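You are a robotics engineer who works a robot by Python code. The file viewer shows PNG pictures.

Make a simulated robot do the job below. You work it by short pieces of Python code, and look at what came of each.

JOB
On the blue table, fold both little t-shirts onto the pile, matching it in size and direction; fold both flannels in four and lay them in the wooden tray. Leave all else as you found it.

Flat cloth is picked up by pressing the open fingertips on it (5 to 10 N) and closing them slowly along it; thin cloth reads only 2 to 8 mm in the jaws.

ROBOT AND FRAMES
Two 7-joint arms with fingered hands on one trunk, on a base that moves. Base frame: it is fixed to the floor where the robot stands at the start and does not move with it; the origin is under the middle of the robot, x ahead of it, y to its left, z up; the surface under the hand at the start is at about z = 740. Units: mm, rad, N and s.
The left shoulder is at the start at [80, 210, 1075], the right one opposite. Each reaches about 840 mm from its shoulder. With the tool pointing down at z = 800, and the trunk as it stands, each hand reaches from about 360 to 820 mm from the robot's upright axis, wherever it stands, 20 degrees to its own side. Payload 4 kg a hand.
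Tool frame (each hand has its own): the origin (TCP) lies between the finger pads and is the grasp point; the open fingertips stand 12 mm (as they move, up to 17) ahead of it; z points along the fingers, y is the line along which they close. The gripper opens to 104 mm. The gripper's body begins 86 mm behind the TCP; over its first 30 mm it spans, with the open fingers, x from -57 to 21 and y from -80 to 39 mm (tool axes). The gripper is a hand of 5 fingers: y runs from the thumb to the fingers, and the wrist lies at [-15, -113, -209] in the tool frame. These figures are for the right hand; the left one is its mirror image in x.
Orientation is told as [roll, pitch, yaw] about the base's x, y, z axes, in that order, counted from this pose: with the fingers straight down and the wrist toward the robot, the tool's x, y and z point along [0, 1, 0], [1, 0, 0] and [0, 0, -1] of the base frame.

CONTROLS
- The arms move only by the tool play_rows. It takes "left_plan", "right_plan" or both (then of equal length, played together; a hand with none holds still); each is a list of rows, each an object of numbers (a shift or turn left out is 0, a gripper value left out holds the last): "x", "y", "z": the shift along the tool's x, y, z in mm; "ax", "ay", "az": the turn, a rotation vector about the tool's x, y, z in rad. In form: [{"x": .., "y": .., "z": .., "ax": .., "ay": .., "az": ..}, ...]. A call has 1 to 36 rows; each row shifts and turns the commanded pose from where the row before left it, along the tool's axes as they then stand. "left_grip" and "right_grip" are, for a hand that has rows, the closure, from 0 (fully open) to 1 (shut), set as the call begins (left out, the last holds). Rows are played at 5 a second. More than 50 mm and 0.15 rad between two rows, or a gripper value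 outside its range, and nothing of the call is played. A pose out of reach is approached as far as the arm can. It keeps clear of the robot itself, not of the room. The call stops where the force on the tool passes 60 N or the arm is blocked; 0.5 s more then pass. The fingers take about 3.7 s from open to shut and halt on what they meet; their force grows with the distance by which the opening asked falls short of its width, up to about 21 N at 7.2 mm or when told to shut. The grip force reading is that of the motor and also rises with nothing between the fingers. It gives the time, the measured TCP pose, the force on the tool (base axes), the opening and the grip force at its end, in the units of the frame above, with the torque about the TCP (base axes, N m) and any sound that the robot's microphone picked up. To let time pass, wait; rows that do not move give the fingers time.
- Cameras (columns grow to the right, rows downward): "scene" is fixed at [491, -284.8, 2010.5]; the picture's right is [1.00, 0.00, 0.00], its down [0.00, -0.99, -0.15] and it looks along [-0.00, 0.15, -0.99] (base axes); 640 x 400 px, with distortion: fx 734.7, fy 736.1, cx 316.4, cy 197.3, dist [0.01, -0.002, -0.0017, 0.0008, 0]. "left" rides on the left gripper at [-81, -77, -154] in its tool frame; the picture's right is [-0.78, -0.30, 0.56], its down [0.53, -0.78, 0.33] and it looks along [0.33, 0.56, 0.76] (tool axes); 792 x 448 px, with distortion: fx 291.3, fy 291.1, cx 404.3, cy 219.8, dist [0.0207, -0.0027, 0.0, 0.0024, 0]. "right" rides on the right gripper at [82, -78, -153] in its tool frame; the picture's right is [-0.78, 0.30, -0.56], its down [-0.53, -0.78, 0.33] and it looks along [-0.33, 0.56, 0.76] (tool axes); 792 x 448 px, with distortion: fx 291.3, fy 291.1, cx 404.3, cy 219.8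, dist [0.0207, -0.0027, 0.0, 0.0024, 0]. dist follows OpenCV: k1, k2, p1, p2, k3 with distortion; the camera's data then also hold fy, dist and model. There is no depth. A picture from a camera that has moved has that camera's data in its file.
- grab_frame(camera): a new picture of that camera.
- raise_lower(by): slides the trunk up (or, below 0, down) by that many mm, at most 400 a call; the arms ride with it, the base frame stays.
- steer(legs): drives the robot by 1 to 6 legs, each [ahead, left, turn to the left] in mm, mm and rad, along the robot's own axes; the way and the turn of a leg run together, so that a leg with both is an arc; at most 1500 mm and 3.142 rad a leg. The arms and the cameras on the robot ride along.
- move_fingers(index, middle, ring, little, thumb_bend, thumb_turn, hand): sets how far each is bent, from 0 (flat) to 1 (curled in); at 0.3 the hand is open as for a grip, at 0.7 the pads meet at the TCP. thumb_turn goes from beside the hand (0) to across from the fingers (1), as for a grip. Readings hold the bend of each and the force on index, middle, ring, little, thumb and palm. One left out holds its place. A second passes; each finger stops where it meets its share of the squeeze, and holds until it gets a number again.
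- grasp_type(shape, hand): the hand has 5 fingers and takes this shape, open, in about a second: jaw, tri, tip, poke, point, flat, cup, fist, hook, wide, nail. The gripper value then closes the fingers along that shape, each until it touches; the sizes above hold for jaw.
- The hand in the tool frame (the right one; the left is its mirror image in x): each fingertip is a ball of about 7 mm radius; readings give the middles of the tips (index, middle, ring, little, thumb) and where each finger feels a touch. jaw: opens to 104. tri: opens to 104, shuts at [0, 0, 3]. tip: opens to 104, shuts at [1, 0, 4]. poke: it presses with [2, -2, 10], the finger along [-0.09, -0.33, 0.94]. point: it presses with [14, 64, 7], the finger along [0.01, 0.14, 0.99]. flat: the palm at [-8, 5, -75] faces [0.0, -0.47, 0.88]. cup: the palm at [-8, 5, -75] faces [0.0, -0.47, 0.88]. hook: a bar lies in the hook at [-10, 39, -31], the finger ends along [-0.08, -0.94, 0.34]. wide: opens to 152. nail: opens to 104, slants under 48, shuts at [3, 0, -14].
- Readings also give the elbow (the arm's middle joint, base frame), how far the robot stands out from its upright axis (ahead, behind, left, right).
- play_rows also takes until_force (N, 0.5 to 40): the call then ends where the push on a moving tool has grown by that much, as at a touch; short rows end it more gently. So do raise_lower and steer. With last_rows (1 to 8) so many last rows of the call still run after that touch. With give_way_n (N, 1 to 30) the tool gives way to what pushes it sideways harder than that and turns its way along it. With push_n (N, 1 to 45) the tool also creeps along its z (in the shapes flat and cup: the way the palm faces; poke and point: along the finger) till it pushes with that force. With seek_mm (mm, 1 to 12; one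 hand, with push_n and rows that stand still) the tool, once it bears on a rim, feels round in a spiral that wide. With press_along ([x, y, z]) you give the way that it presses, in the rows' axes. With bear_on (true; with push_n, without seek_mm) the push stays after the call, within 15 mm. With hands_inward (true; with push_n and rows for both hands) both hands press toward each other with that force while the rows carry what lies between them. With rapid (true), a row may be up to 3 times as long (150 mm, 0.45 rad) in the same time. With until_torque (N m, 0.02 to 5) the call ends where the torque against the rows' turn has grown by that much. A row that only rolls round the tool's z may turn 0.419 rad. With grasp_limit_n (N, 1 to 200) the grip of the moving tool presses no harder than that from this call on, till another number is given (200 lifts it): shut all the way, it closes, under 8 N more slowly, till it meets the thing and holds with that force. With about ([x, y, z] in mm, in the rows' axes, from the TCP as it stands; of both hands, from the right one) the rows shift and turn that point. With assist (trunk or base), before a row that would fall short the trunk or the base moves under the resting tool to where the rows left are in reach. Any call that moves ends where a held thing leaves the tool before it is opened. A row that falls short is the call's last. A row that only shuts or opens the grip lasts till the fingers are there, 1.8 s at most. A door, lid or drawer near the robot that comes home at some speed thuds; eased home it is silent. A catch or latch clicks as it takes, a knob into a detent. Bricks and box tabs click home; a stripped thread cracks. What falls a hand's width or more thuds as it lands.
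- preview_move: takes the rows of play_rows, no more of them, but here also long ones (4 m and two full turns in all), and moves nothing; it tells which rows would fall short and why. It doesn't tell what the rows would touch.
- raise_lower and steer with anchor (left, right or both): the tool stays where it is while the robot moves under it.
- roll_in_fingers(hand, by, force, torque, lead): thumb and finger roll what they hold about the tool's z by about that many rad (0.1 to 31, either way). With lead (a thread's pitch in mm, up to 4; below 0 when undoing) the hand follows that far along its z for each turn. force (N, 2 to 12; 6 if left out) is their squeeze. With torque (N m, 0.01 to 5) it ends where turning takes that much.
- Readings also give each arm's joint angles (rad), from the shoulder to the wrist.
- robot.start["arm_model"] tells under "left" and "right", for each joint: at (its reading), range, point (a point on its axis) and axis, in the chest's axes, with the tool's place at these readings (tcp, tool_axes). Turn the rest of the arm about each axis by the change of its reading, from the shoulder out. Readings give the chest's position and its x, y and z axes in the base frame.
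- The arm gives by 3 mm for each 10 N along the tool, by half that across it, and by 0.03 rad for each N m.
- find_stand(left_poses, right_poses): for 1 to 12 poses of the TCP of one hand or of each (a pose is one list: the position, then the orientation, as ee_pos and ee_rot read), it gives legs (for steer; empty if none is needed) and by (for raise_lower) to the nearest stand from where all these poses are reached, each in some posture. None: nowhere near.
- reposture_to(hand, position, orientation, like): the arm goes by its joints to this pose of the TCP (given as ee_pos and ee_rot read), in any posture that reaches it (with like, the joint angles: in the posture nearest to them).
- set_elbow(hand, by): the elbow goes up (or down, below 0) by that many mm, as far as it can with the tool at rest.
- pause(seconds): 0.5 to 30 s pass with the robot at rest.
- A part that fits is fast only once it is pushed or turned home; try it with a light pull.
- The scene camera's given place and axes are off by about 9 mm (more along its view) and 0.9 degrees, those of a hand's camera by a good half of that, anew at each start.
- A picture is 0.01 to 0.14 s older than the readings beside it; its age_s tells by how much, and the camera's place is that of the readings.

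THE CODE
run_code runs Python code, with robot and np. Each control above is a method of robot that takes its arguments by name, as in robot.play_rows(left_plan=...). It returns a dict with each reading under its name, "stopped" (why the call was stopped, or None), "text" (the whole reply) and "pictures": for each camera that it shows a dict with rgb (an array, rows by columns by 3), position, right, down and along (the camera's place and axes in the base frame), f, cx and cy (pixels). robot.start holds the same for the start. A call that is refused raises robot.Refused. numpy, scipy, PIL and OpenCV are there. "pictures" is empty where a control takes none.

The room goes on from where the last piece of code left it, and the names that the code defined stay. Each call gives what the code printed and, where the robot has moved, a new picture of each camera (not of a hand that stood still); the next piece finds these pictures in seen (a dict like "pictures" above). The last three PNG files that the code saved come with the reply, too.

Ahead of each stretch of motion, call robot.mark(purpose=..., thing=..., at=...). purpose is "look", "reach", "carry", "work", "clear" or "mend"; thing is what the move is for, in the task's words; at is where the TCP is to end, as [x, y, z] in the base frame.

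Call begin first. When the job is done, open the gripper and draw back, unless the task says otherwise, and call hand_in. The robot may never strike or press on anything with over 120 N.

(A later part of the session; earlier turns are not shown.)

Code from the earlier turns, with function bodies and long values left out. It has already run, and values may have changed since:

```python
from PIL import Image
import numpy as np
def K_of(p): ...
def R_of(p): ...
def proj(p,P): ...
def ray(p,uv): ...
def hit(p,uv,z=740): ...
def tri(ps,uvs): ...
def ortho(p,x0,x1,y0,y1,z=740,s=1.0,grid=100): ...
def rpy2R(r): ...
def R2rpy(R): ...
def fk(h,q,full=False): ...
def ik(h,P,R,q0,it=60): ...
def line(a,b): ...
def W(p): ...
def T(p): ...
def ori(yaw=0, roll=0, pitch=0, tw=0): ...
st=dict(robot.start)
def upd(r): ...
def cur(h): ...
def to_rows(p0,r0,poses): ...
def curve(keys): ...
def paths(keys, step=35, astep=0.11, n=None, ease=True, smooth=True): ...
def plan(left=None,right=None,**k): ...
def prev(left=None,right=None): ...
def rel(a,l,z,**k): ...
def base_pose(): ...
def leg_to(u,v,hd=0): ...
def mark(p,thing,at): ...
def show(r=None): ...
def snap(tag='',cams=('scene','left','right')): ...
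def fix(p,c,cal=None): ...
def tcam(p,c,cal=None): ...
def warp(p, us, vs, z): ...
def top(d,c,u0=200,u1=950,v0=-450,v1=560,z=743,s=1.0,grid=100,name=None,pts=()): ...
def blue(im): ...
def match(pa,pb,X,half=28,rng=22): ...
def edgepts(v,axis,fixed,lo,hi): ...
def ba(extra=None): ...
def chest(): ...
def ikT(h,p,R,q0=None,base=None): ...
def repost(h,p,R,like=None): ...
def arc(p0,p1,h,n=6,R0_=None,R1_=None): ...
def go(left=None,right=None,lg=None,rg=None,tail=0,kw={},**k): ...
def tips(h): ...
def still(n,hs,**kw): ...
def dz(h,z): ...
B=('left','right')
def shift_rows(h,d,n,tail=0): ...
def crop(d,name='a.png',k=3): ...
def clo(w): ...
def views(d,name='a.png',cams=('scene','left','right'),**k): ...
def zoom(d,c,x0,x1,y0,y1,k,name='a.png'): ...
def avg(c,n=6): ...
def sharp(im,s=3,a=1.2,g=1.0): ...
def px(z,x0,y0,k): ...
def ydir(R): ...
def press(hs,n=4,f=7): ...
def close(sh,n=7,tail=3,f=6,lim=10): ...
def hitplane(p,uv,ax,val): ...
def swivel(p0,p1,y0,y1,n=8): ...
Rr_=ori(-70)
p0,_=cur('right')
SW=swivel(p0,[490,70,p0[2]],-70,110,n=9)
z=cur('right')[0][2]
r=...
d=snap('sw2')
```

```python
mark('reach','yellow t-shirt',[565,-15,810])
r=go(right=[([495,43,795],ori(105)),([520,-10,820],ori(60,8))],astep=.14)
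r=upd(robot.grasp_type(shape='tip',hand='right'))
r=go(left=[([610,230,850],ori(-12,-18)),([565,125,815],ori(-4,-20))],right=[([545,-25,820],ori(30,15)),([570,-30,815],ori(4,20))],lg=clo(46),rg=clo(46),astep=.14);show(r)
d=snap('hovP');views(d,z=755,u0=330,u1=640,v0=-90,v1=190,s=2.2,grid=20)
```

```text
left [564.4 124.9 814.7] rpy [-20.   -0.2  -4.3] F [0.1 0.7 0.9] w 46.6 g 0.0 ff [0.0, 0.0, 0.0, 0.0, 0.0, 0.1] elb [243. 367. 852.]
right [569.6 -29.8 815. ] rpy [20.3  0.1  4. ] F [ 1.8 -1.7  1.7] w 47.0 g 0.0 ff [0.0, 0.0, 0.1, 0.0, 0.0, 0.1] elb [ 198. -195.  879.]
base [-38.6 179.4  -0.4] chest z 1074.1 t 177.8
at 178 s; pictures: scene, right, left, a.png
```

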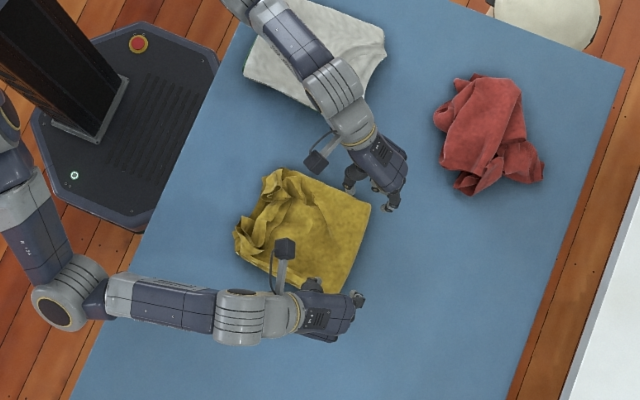

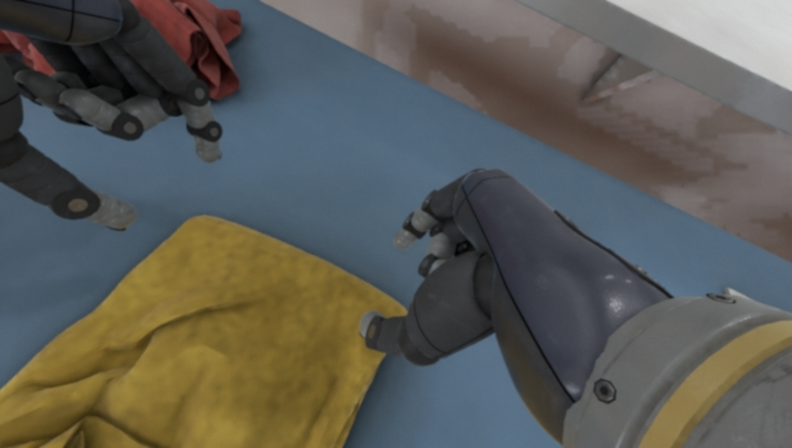

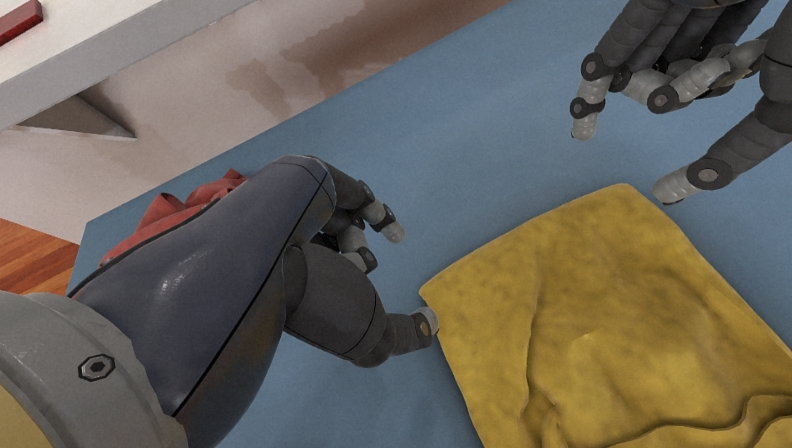

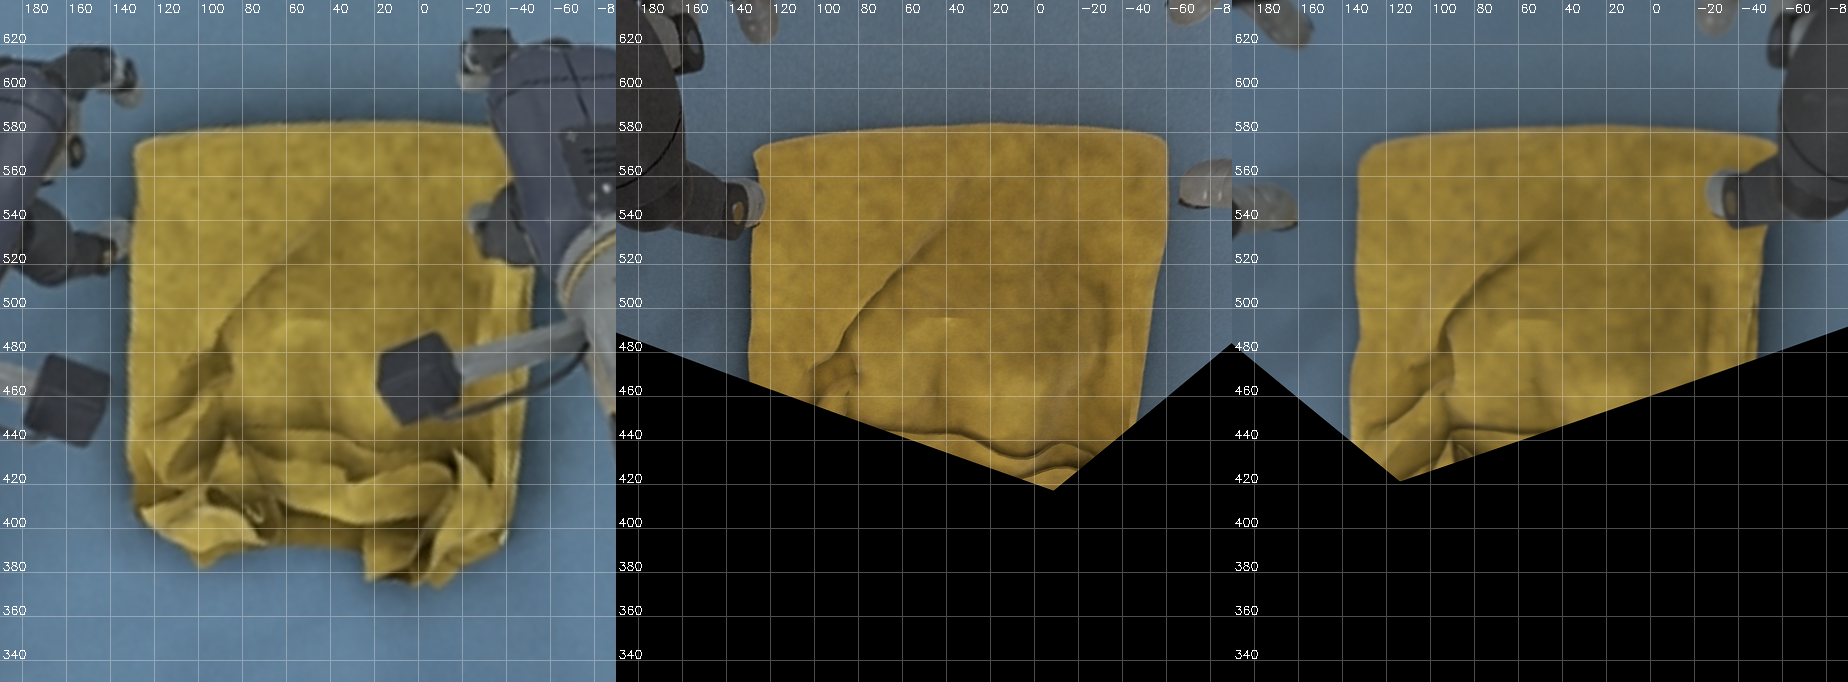

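```python
Rl=ori(0,-20,-7);Rr_=ori(0,20,-7)
r=go(left=[([560,106,785],Rl),([559,104,756],Rl)],right=[([564,-34,785],Rr_),([564,-34,757],Rr_)],step=22);show(r)
for h in B: print(tips(h)[[0,4]].round())
r=upd(robot.play_rows(left_plan=shift_rows('left',[14,0,0],8,3),right_plan=shift_rows('right',[14,0,0],8,3),left_grip=1,right_grip=1,grasp_limit_n=10));show(r)
for h in B: print(tips(h)[[0,4]].round())
d=snap('pinchP');crop(d)
```

```text
left [559.2 103.8 755.8] rpy [-19.9   7.1   0.2] F [-0.7  1.2  2. ] w 46.6 g 0.1 ff [0.0, 0.0, 0.1, 0.1, 0.0, 0.1] elb [240. 352. 851.]
right [564.6 -34.1 756.9] rpy [20.   6.7 -0.1] F [-1.2  0.6  3.7] w 47.0 g 0.1 ff [0.0, 0.0, 0.1, 0.1, 0.0, 0.1] elb [ 193. -184.  867.]
base [-38.6 179.4  -0.4] chest z 1074.2 t 179.2
[[590. 102. 749.]
 [529. 102. 756.]]
[[595. -33. 749.]
 [533. -33. 758.]]
left [572.9 103.9 756.8] rpy [-19.9   7.2   0.2] F [-1.1  1.9  3.1] w 1.5 g 10.0 ff [0.0, 0.0, 0.0, 0.1, 0.0, 0.0] elb [248. 349. 860.]
right [578.2 -34.1 758.3] rpy [20.   6.7 -0.1] F [ 0.5 -0.7  5.5] w 0.0 g 9.8 ff [0.0, 0.0, 0.0, 0.1, 0.0, 0.1] elb [ 205. -182.  875.]
base [-38.6 179.4  -0.4] chest z 1074.2 t 181.8
[[577.  97. 755.]
 [557. 102. 757.]]
[[580. -32. 756.]
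 [562. -33. 756.]]
at 182 s; pictures: scene, right, left, a.png
```

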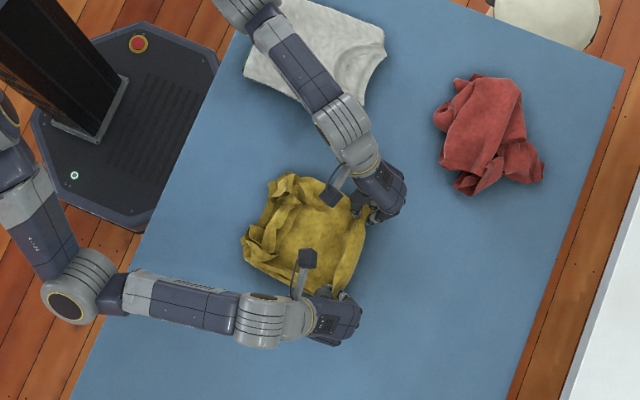

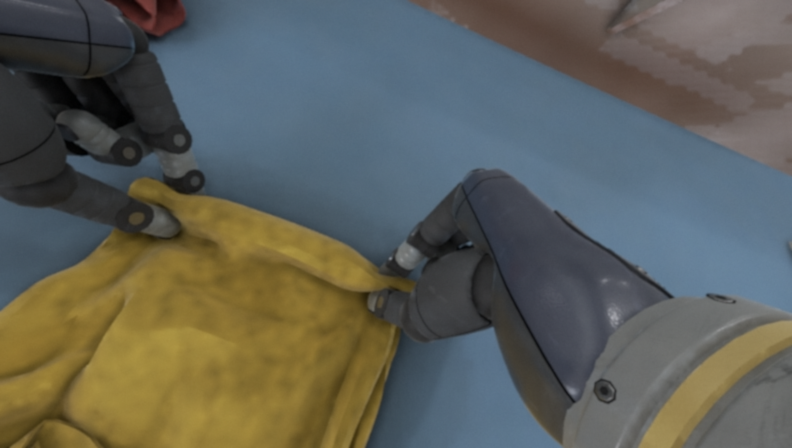

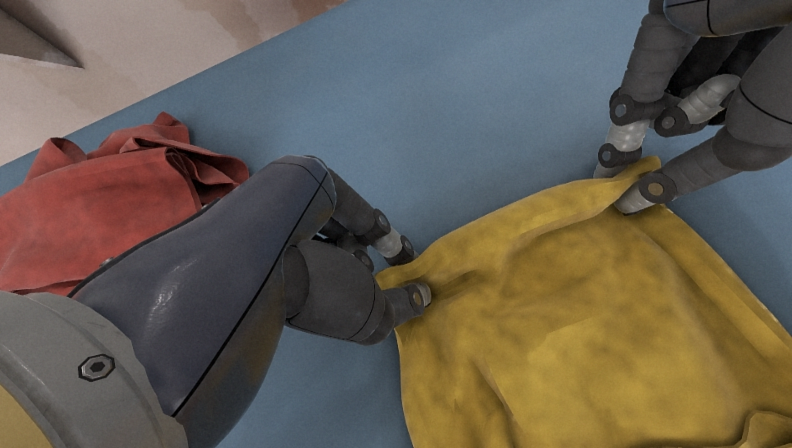

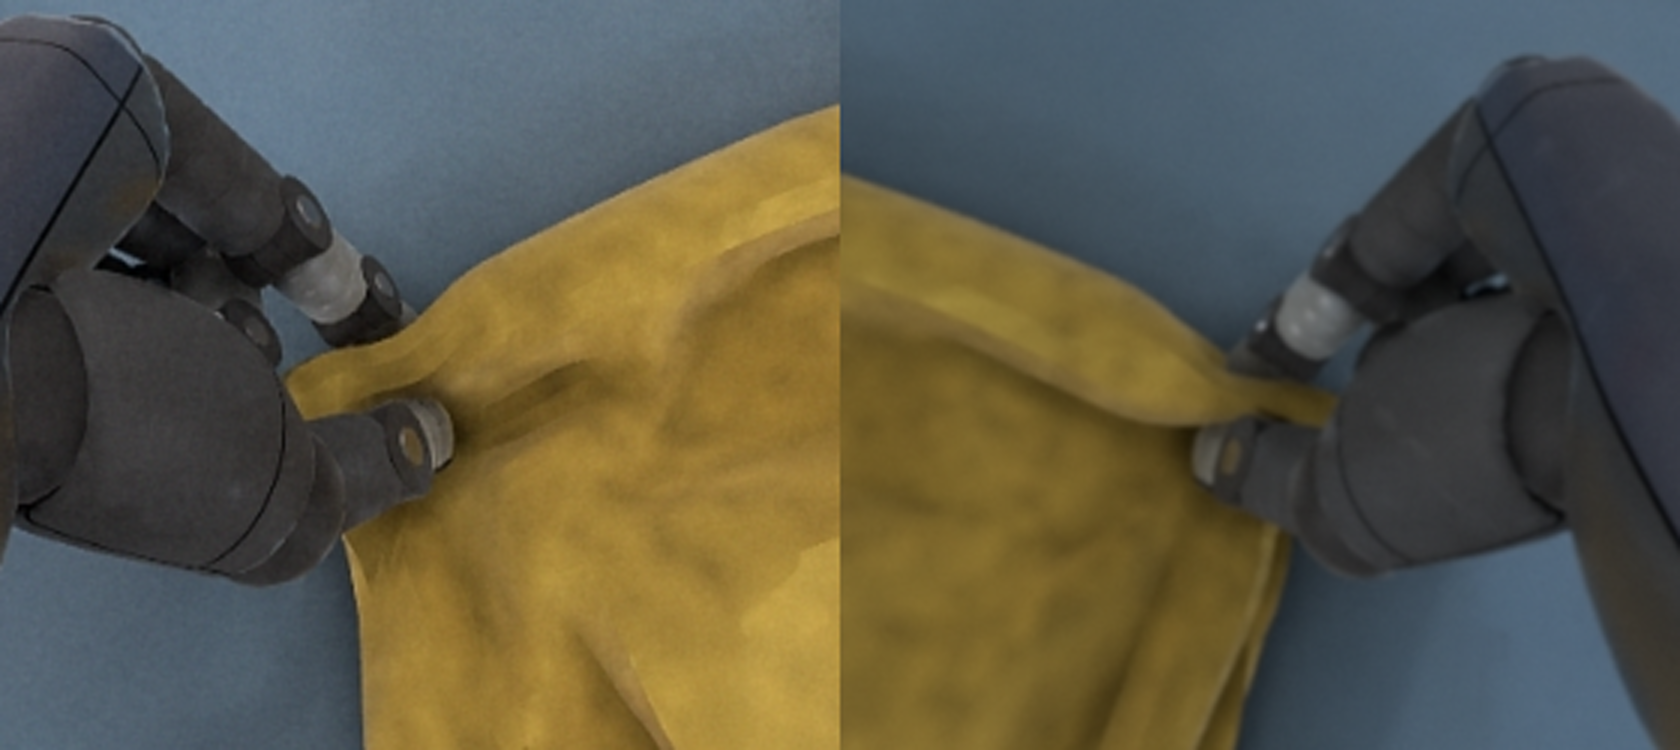

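```python
mark('carry','yellow t-shirt',[490,265,1025])
Rl=ori(0,-20,0);Rr_=ori(0,20,0)
r=go(left=[([566,104,820],Rl),([535,104,920],Rl),([500,110,1025],Rl)],right=[([570,-34,820],Rr_),([539,-34,920],Rr_),([503,-28,1025],Rr_)],step=26);show(r)
d=snap('hang')
```

```text
left [ 500.   110.7 1023.8] rpy [-20.3   0.1  -0. ] F [ 0.5  0.6 -0.5] w 1.1 g 10.2 ff [0.0, 0.1, 0.0, 0.1, 0.1, 0.0] elb [309. 324. 953.]
right [ 503.5  -26.8 1024.1] rpy [20.   0.3  0.1] F [ 0.1 -2.   0.9] w 0.0 g 9.7 ff [0.0, 0.1, 0.0, 0.0, 0.0, 0.0] elb [ 245. -229.  980.]
base [-38.6 179.4  -0.4] chest z 1074.2 t 185.7
at 187 s; pictures: scene, right, left
```

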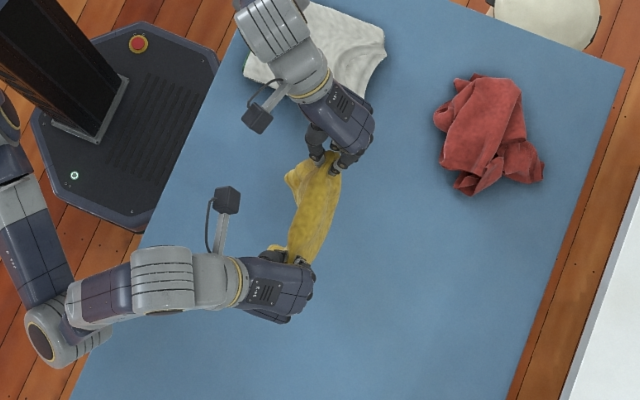

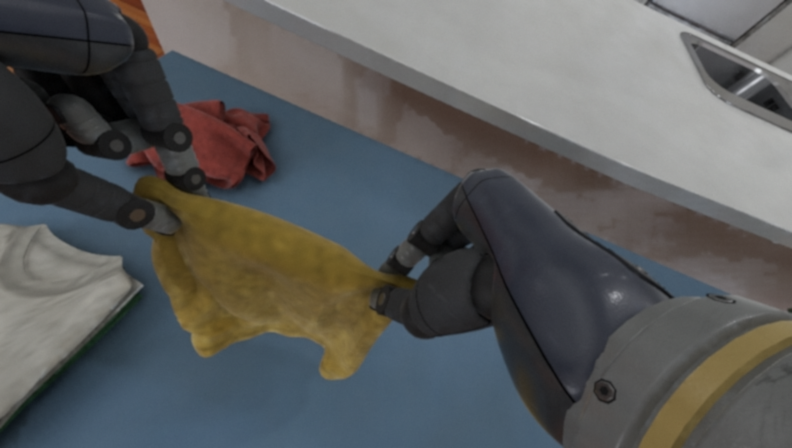

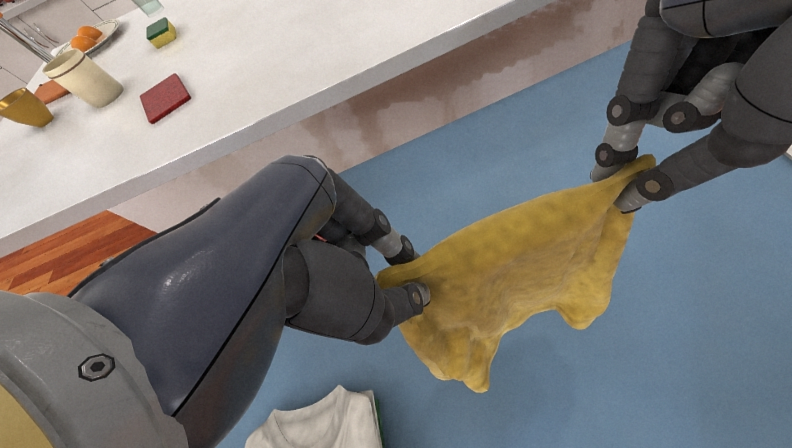

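```python
Lc=tcam(d['left'],'left');Rc=tcam(d['right'],'right');Sc=tcam(d['scene'],'scene')
for a,b in[((485,391),(205,356)),((580,329),(335,379)),((530,314),(268,333)),((445,379),(190,333))]:
    X,e=tri([Lc,Rc],[np.array(a,float),np.array(b,float)]);print(X.round(),np.round(e,1))
Image.fromarray(np.vstack([sharp(zoom(d,'left',360,680,140,410,4,None),6),sharp(zoom(d,'right',110,430,160,400,4,None),6,1.2,1.3)])).resize((960,1530)).save('a.png')
for h in B: print(tips(h)[[0,4]].round())
```

```text
[429.  96. 860.] [0.7 0.8]
[452. -28. 806.] [0.2 0.2]
[460.  40. 945.] [5.3 5.2]
[448. 131. 832.] [4.2 4.4]
[[ 504.  104. 1022.]
 [ 484.  109. 1022.]]
[[ 507.  -23. 1021.]
 [ 490.  -25. 1021.]]
at 187 s; pictures: a.png
```

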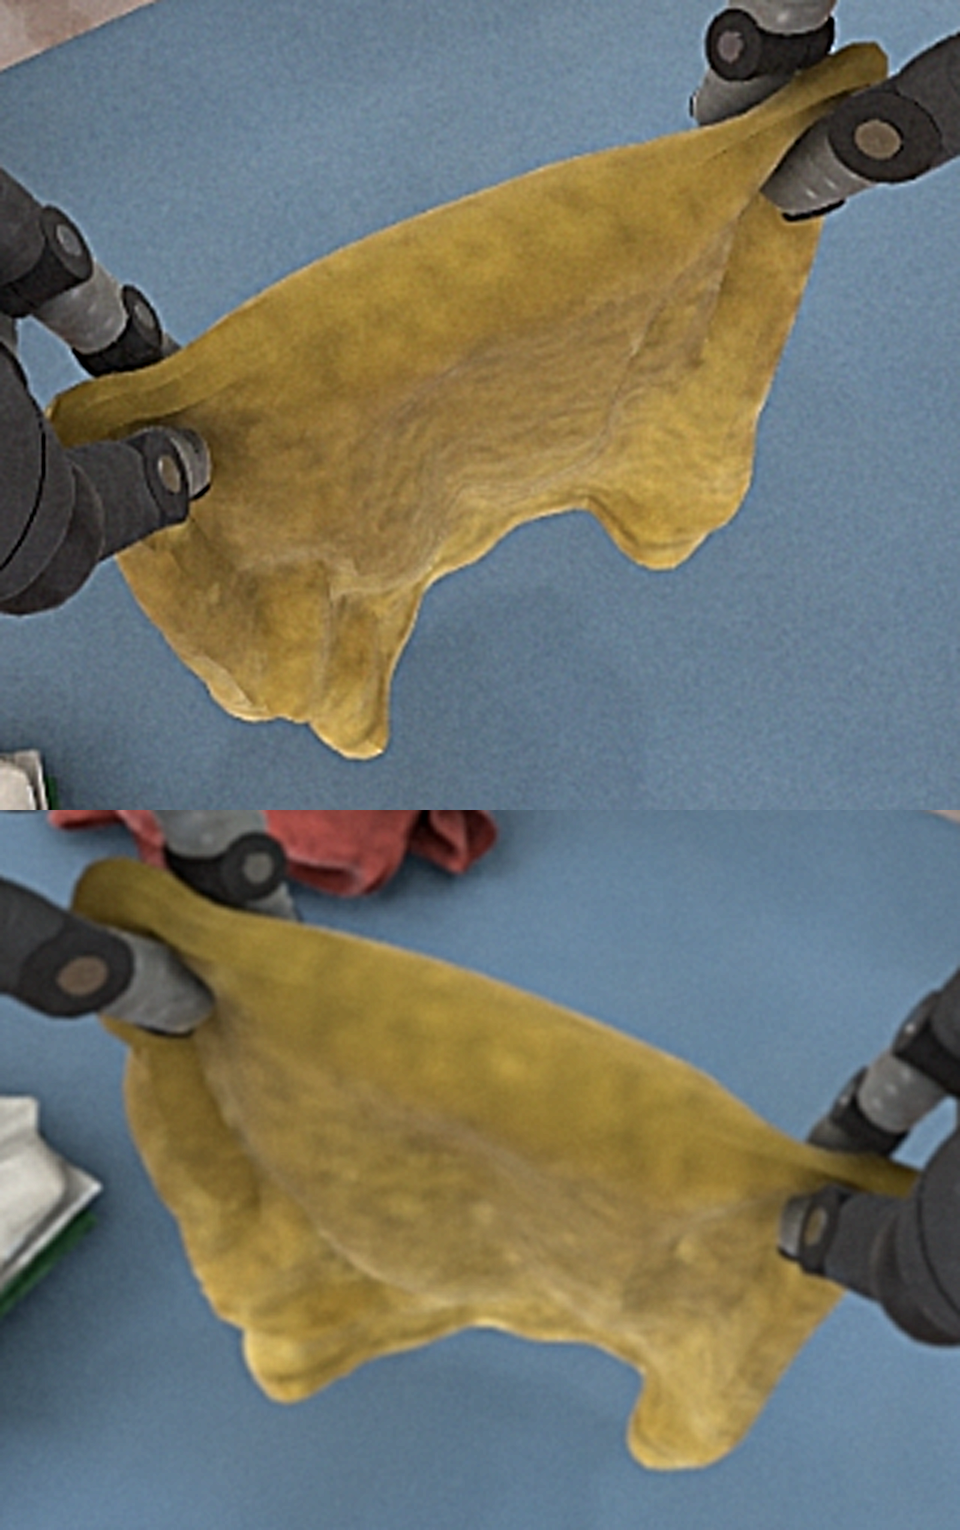

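```python
Rl=ori(0,-20,22);Rr_=ori(0,20,22)
r=go(left=[([520,150,1025],Rl)],right=[([523,12,1025],Rr_)],step=26,astep=.08);show(r)
d=snap('hang2')
Image.fromarray(np.hstack([sharp(zoom(d,'left',360,700,140,448,3,None),5),sharp(zoom(d,'right',90,430,140,448,3,None),5,1.2,1.3)])).save('a.png')
```

```text
left [ 520.2  150.6 1024.7] rpy [-20.  -22.1  -0. ] F [-0.7  0.6  0.9] w 1.1 g 9.9 ff [0.0, 0.0, 0.1, 0.0, 0.1, 0.0] elb [283. 370. 897.]
right [ 523.4   11.7 1024.8] rpy [ 19.7 -21.9  -0.2] F [-1.2 -3.1  0.4] w 0.0 g 9.9 ff [0.0, 0.0, 0.0, 0.0, 0.0, 0.0] elb [ 223. -216.  927.]
base [-38.6 179.4  -0.4] chest z 1075.0 t 191.4
at 192 s; pictures: scene, right, left
```

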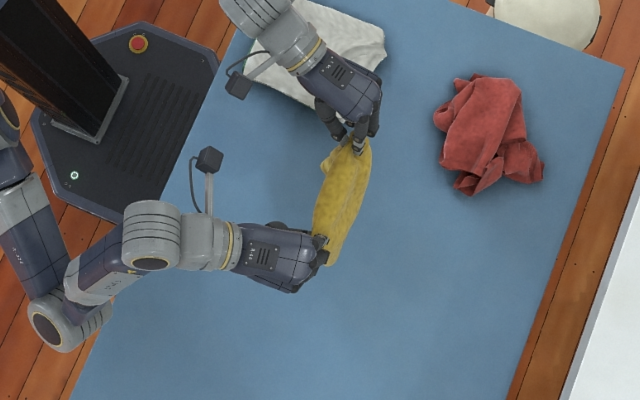

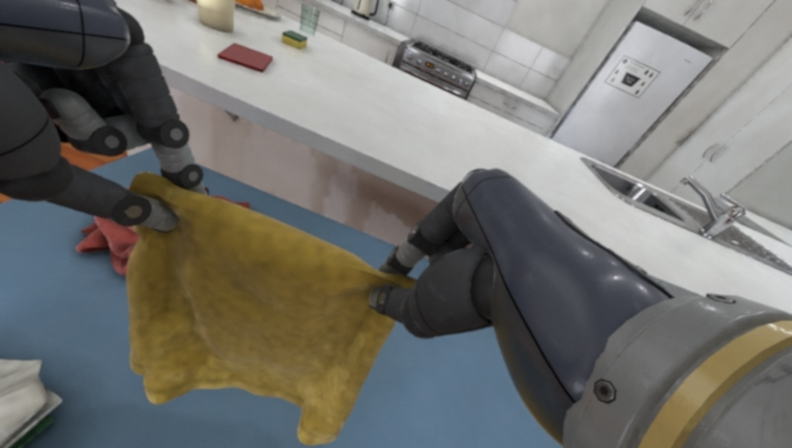

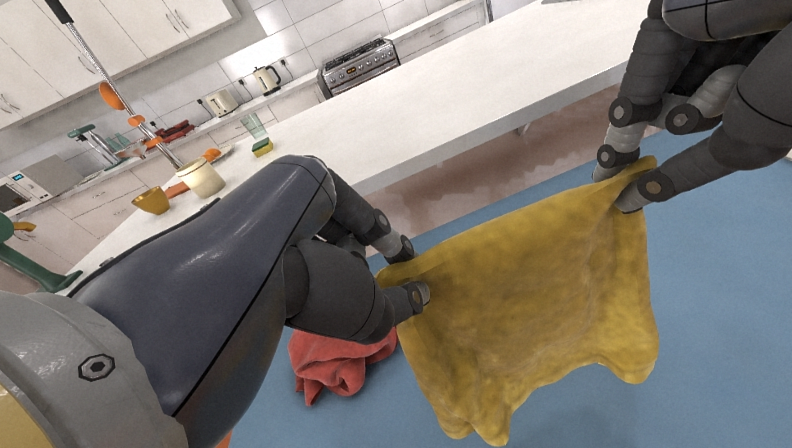

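View /workdir/runs/start0/a.png

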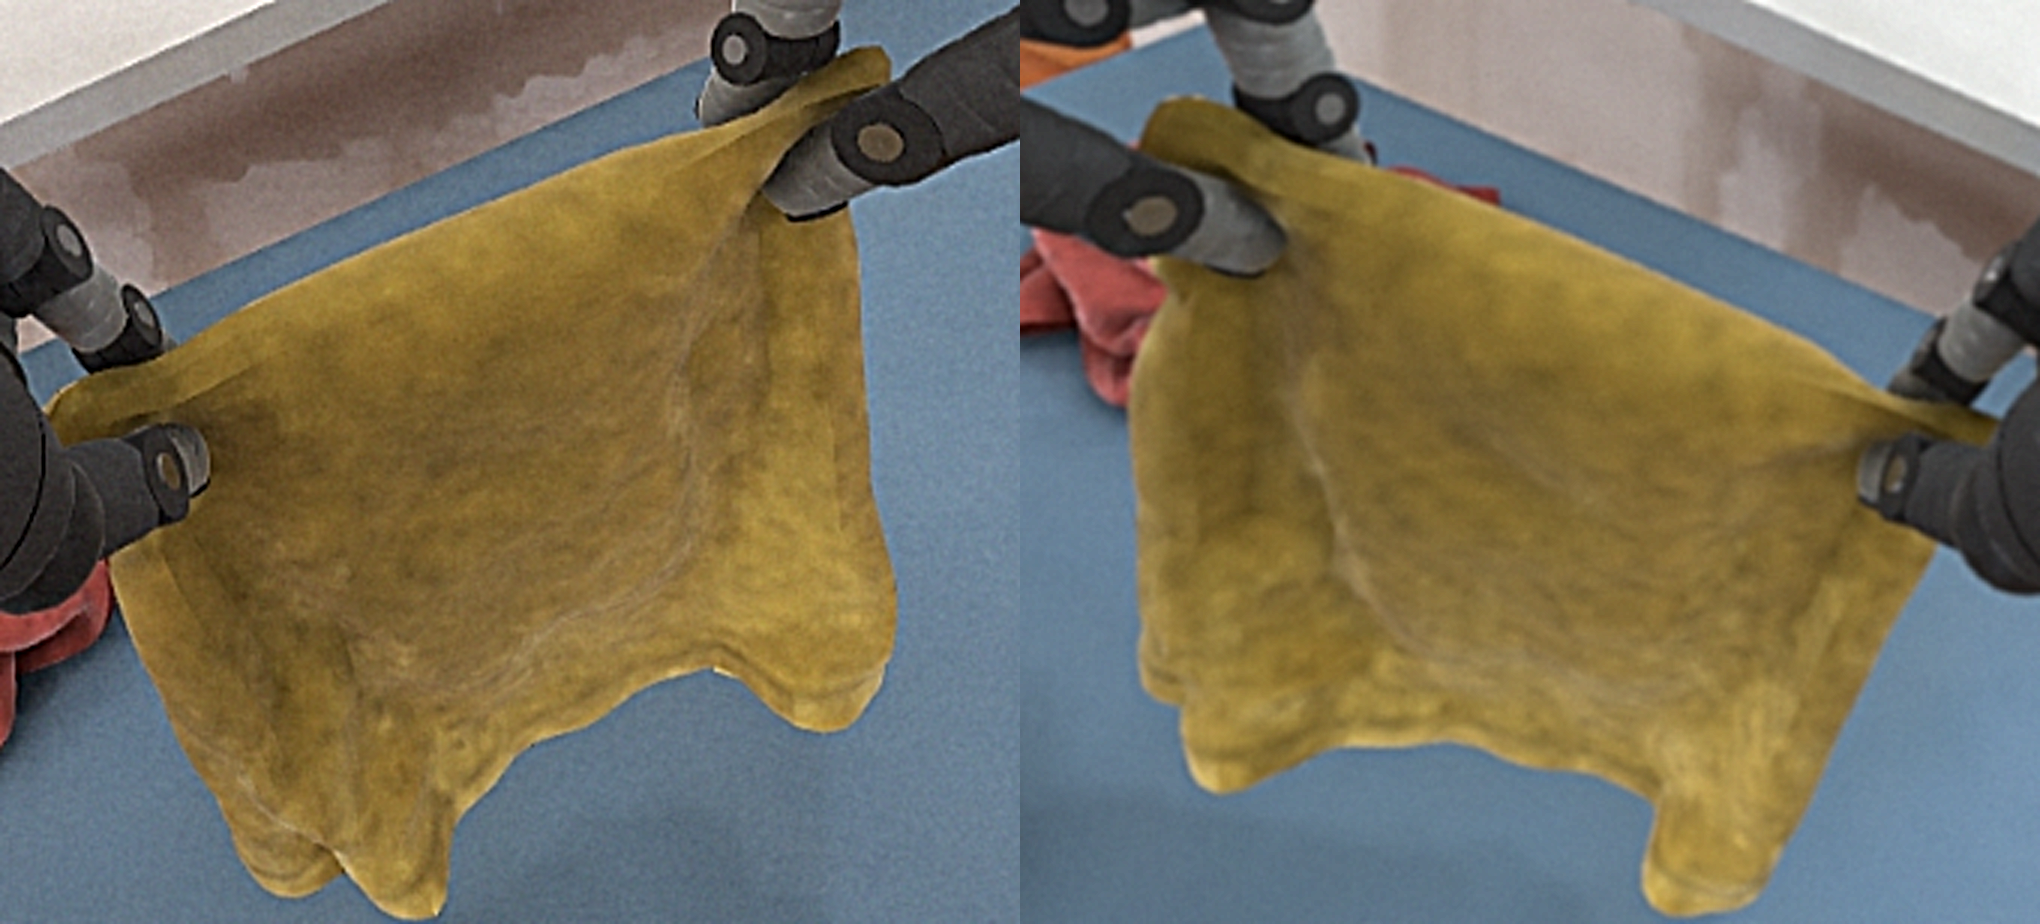

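```python
Lc=tcam(d['left'],'left');Rc=tcam(d['right'],'right')
for a,b in[((497,444),(157,402)),((461,437),(140,372)),((638,382),(315,443)),((560,378),(235,387))]:
    X,e=tri([Lc,Rc],[np.array(a,float),np.array(b,float)]);print(X.round(),np.round(e,1))
mark('carry','yellow t-shirt',[297,266,792])
r=upd(robot.steer(legs=[leg_to(-190,325)]));show(r)
LAY=[(450,1030,20),(528,1020,18),(520,975,20),(480,950,24),(420,900,30),(350,835,36),(299,794,40)]
Lk=[([u,404,z],ori(0,-20,p)) for u,z,p in LAY];Rk=[([u+3,266,z],ori(0,20,p)) for u,z,p in LAY]
print(prev(Lk,Rk))
for h,K in(('left',Lk),('right',Rk)):
    q=st[h+'_joint angles']
    for p,R in K[2::2]:
        q,e1,e2,pts=ikT(h,p,R,q);print('   ',q.round(2),round(e1),pts[3].round(),pts[5].round())
```

```text
[478. 144. 839.] [0.1 0.1]
[492. 172. 840.] [1.2 1.4]
[490.   8. 823.] [1.2 1.1]
[480.  82. 910.] [0.7 0.7]
left [ 368.2  300.7 1025.7] rpy [-19.7 -22.3   0.3] F [1.  0.3 0.3] w 1.1 g 10.1 ff [0.0, 0.0, 0.0, 0.1, 0.0, 0.0] elb [131. 518. 898.]
right [ 372.2  162.5 1025.4] rpy [ 19.8 -22.    0.1] F [-0.2 -4.5 -0.2] w 0.0 g 9.9 ff [0.1, 0.1, 0.0, 0.1, 0.0, 0.0] elb [ 74. -68. 927.]
base [-193.1  331.4   -0.1] chest z 1075.1 t 194.1
every row is in reach
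left fingertips at the last pose, as now bent (base frame): [[432.0, 253.0, 794.0], [407.0, 300.0, 833.0], [413.0, 318.0, 832.0], [416.0, 330.0, 831.0], [420.0, 262.0, 783.0]]
right fingertips at the last pose, as now bent (base frame): [[386.0, 133.0, 794.0], [337.0, 119.0, 831.0], [329.0, 104.0, 831.0], [322.0, 92.0, 830.0], [373.0, 136.0, 782.0]]
    [ 0.12  1.07 -0.39  1.25  0.4  -1.19  0.41] 0 [141. 576. 916.] [ 348.  490. 1116.]
    [ 0.24  0.54 -0.5   1.78  0.21 -1.03  0.41] 0 [ 22. 581. 809.] [ 226.  490. 1009.]
    [ 0.31 -0.24 -0.45  1.99  0.31 -0.43 -0.15] 0 [-199.  519.  788.] [ 89. 490. 868.]
    [ 0.32  1.23 -0.85  1.23  0.64 -1.05  0.68] 0 [149.  17. 964.] [ 351.  180. 1116.]
    [ 0.55  0.76 -1.02  1.76  0.23 -0.96  0.79] 0 [ 49.  -1. 851.] [ 229.  180. 1009.]
    [ 0.64 -0.29 -0.76  1.98  0.33 -0.44 -0.26] 0 [-199.  167.  792.] [ 92. 180. 868.]
at 195 s; pictures: scene, right, left
```

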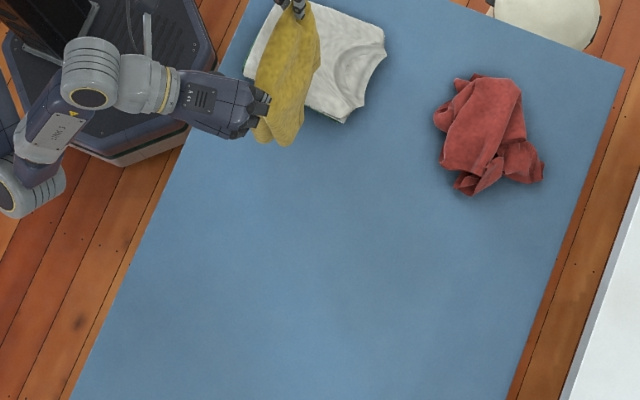

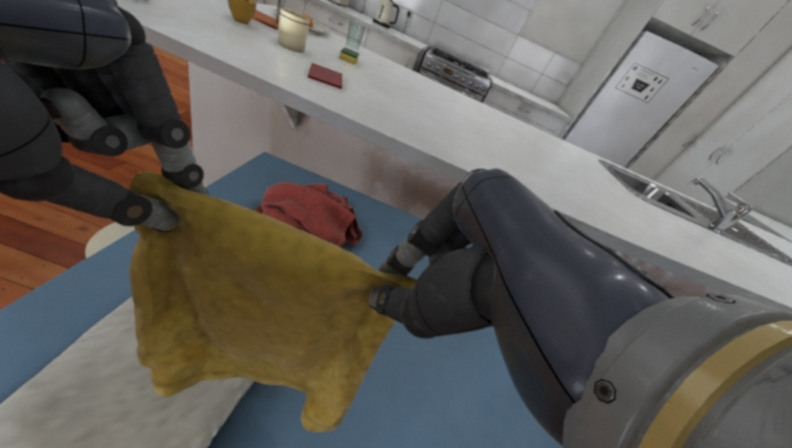

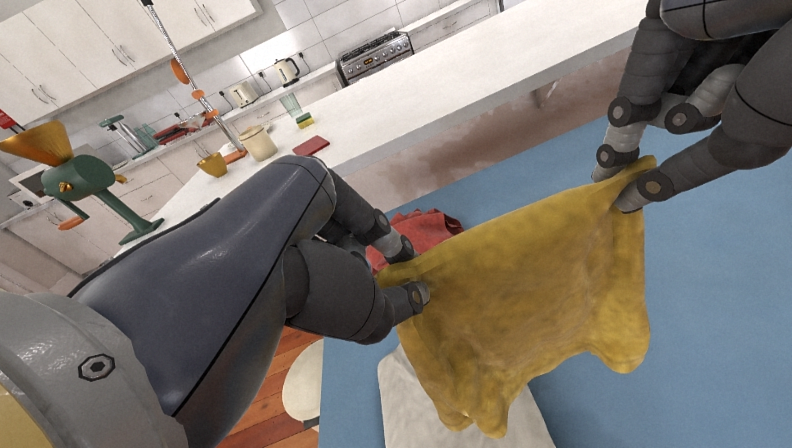

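```python
LAY=[(450,1025,20),(518,1005,18),(512,962,20),(478,938,24),(420,890,30)]
def two(K,vl,vr,du=3,ro=20): return dict(left=[([u,vl,z],ori(0,-ro,p)) for u,z,p in K],right=[([u+du,vr,z],ori(0,ro,p)) for u,z,p in K])
K=two(LAY,404,266);K['left'][0]=([440,385,1025],ori(0,-20,20));K['right'][0]=([443,247,1025],ori(0,20,20))
r=go(**K,step=22);show(r)
d=snap('lay1');views(d,z=775,u0=240,u1=560,v0=200,v1=480,s=2,grid=50,cams=('scene','left','right'))
```

```text
left [420.8 403.6 889.4] rpy [-19.8 -29.9   0.1] F [-0.1 -0.3  0.2] w 1.1 g 10.4 ff [0.0, 0.1, 0.0, 0.0, 0.0, 0.0] elb [ 11. 563. 801.]
right [423.5 265.1 889.5] rpy [ 20.1 -29.6  -0.2] F [ 0.5 -2.2  1.2] w 0.0 g 9.8 ff [0.0, 0.0, 0.1, 0.0, 0.0, 0.1] elb [ 43.   1. 844.]
base [-193.2  331.5   -0.1] chest z 1074.7 t 202.2
at 202 s; pictures: scene, right, left, a.png
```

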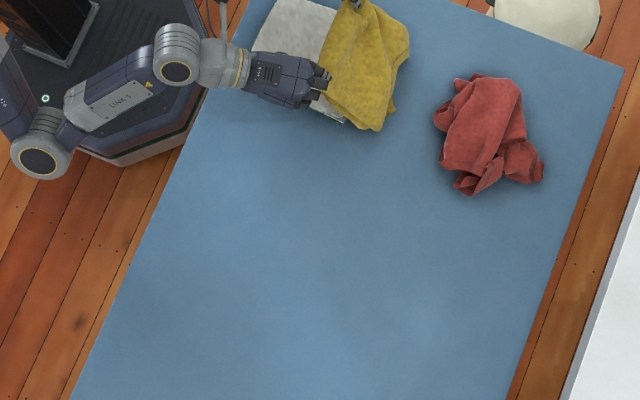

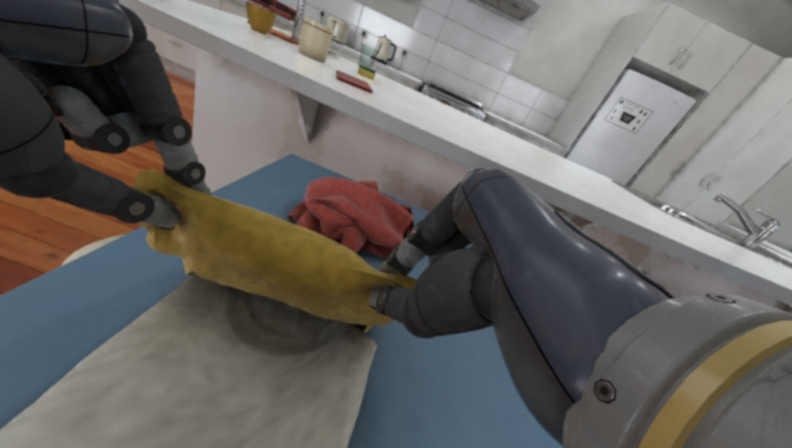

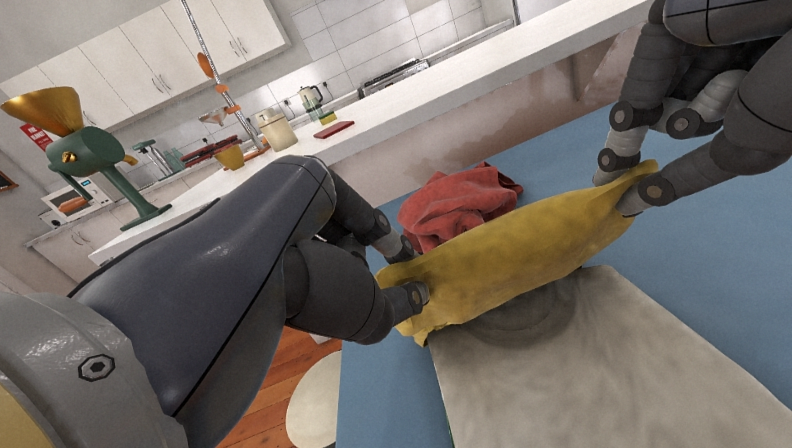

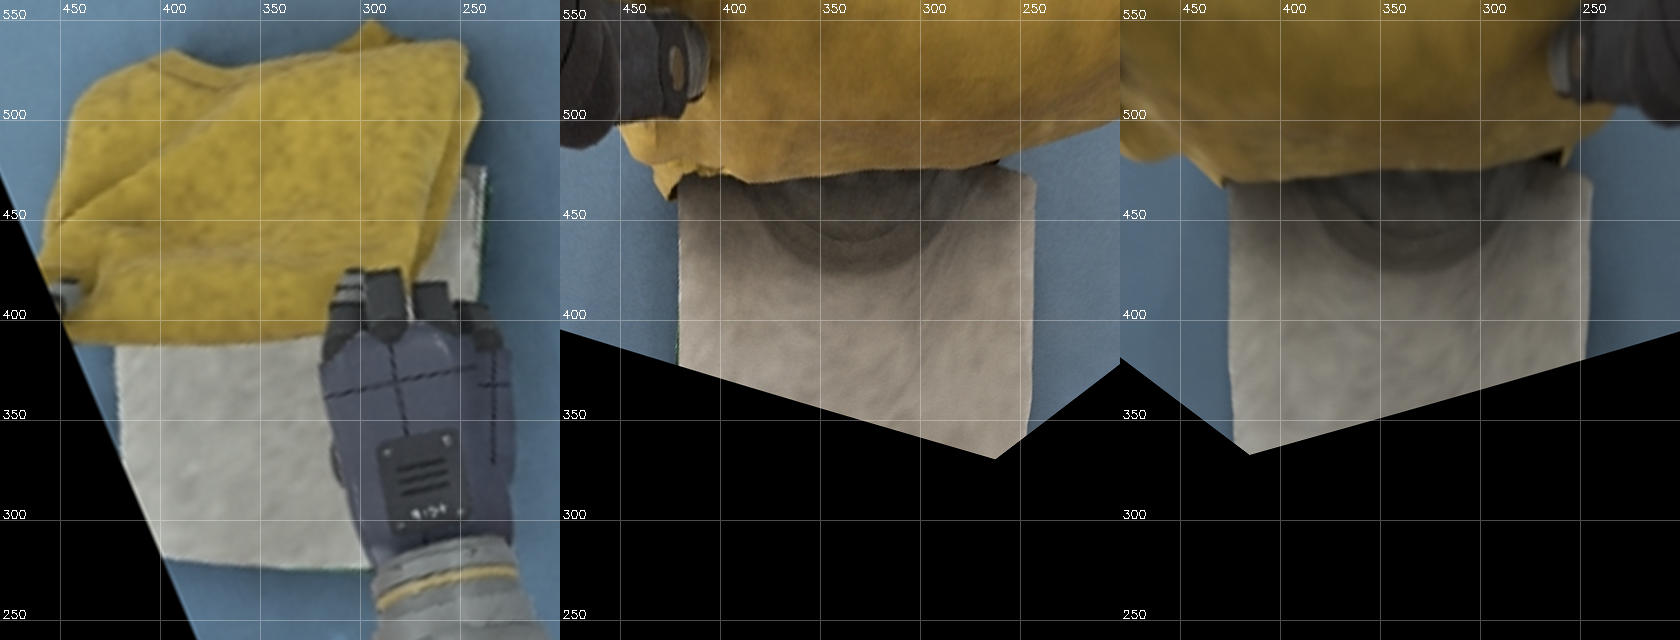

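```python
r=go(**two([(375,888,33),(335,850,36),(308,810,40),(301,797,40)],402,264),step=18);show(r)
d=snap('lay2');views(d,z=783,u0=240,u1=560,v0=200,v1=480,s=2,grid=50,cams=('scene','left','right'))
for h in B: print(tips(h)[[0,4]].round())
```

```text
left [300.6 402.  798.1] rpy [-20.3 -40.    0.1] F [0.2 0.1 2.3] w 0.7 g 10.1 ff [0.0, 0.0, 0.0, 0.1, 0.1, 0.0] elb [-196.  529.  787.]
right [303.8 262.8 799.5] rpy [ 19.9 -40.4  -0. ] F [-0.7 -4.5  6.3] w 0.0 g 10.3 ff [0.0, 0.0, 0.0, 0.0, 4.0, 0.0] elb [-198.  187.  796.]
base [-193.1  331.5   -0.1] chest z 1075.4 t 205.1
[[306. 395. 799.]
 [292. 402. 787.]]
[[310. 265. 800.]
 [298. 264. 789.]]
at 206 s; pictures: scene, right, left, a.png
```

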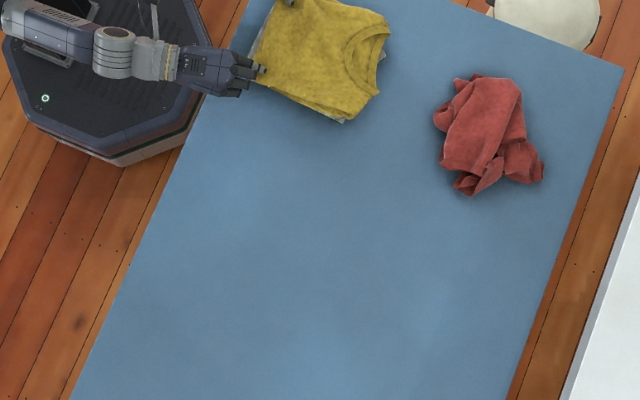

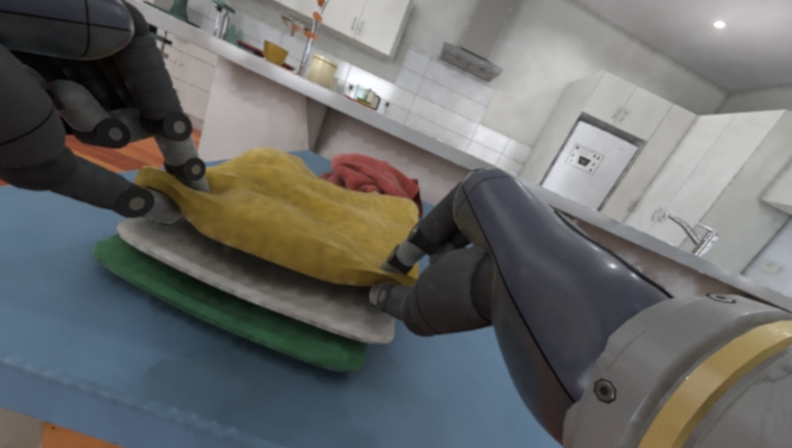

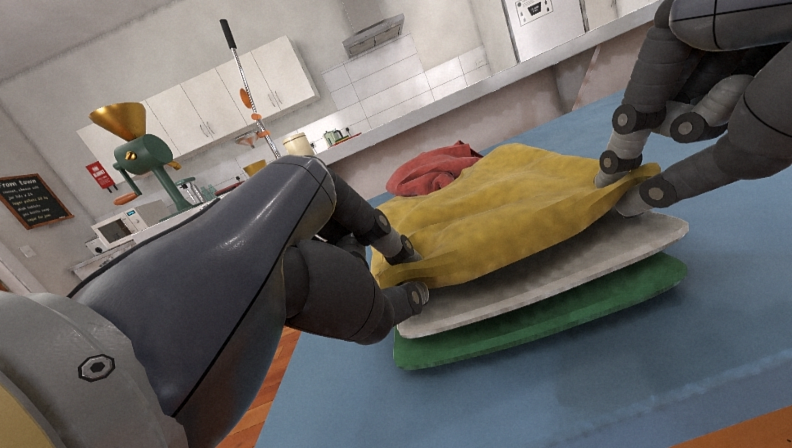

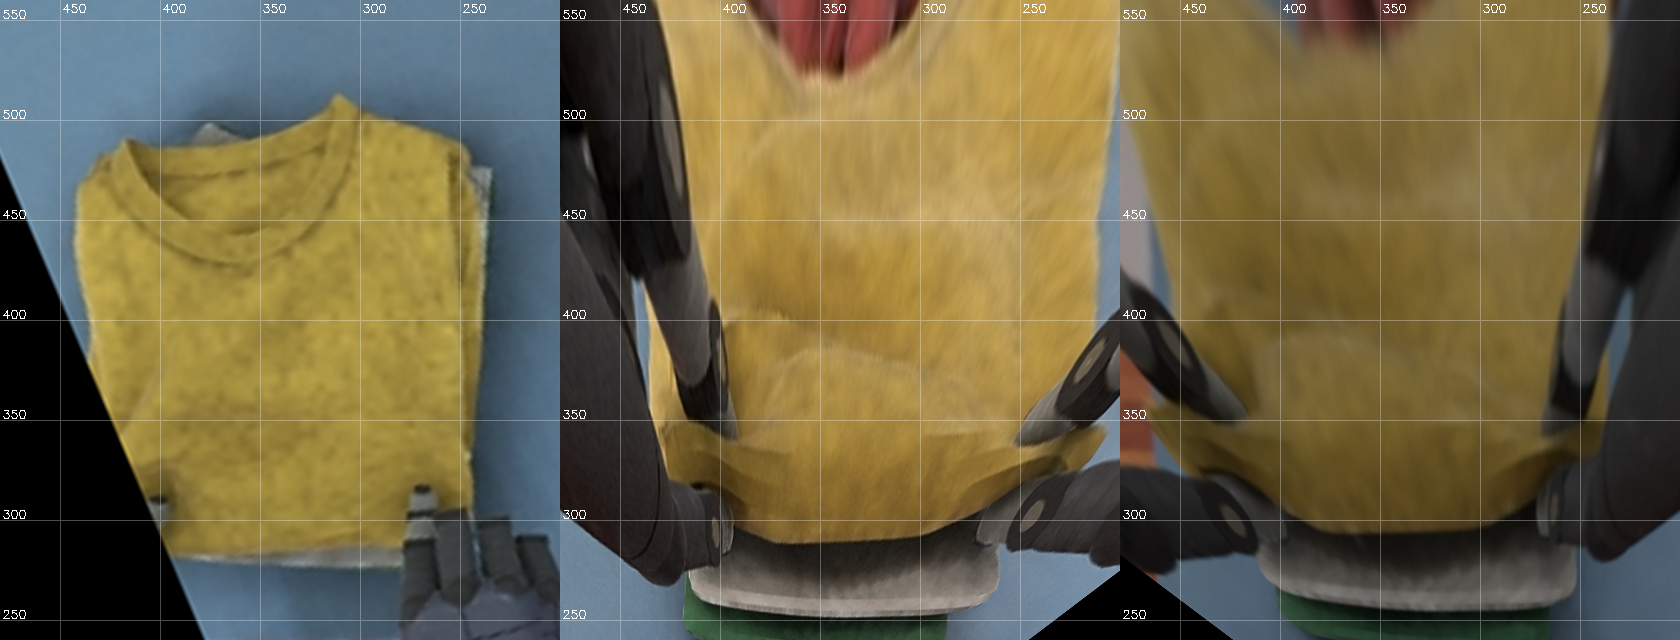

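```python
Rl=ori(0,-20,40);Rr_=ori(0,20,40)
r=go(left=[([299,404,799],Rl)],right=[([289,266,801],Rr_)],n=4);show(r)
d=snap('lay3');a=top(d,'scene',z=790,u0=240,u1=560,v0=200,v1=480,s=2,grid=50)
mark('clear','yellow t-shirt',[230,250,850])
r=upd(robot.play_rows(left_plan=[dict(y=2.)]*4,right_plan=[dict(y=2.)]*4,left_grip=clo(24),right_grip=clo(24)))
r=go(left=[([268,406,806],Rl),([260,410,850],ori(0,-15,25)),([330,415,900],ori(0,-10,5))],right=[([258,264,808],Rr_),([252,255,850],ori(0,15,25)),([330,190,900],ori(0,10,5))],step=24);show(r)
d=snap('pile1');Image.fromarray(np.hstack([a]+[top(d,c,z=795,u0=240,u1=560,v0=200,v1=480,s=2,grid=50) for c in('scene','left')])).save('a.png')
```

```text
left [299.2 403.7 798. ] rpy [-20.3 -39.9   0.1] F [ 0.7 -0.4  2.6] w 0.7 g 10.2 ff [0.0, 0.1, 0.0, 0.0, 0.1, 0.1] elb [-197.  530.  787.]
right [289.5 265.4 799.6] rpy [ 20.1 -40.    0.1] F [ 1.3 -5.2  3.9] w 0.0 g 10.3 ff [0.0, 0.0, 0.0, 0.0, 2.5, 0.0] elb [-213.  193.  803.]
base [-193.1  331.5   -0.1] chest z 1075.3 t 207.4
STOPPED stopped in row 4 (left hand): the held thing left the tool; the commanded pose is now the measured one
STOPPED stopped in row 4 (left hand): the held thing left the tool; the commanded pose is now the measured one
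left [262.3 407.9 825.4] rpy [-17.2 -32.4  -0.3] F [0.7 0.5 1.4] w 21.1 g 0.0 ff [0.1, 0.0, 0.0, 0.0, 0.0, 0.0] elb [-202.  524.  789.]
right [254.3 260.5 826.9] rpy [ 17.2 -32.4   0.1] F [ 0.2 -2.8  1. ] w 23.3 g 0.0 ff [0.0, 0.0, 0.0, 0.0, 0.0, 0.1] elb [-218.  175.  800.]
base [-193.1  331.5   -0.1] chest z 1075.0 t 210.7
at 211 s; pictures: scene, right, left, a.png
```

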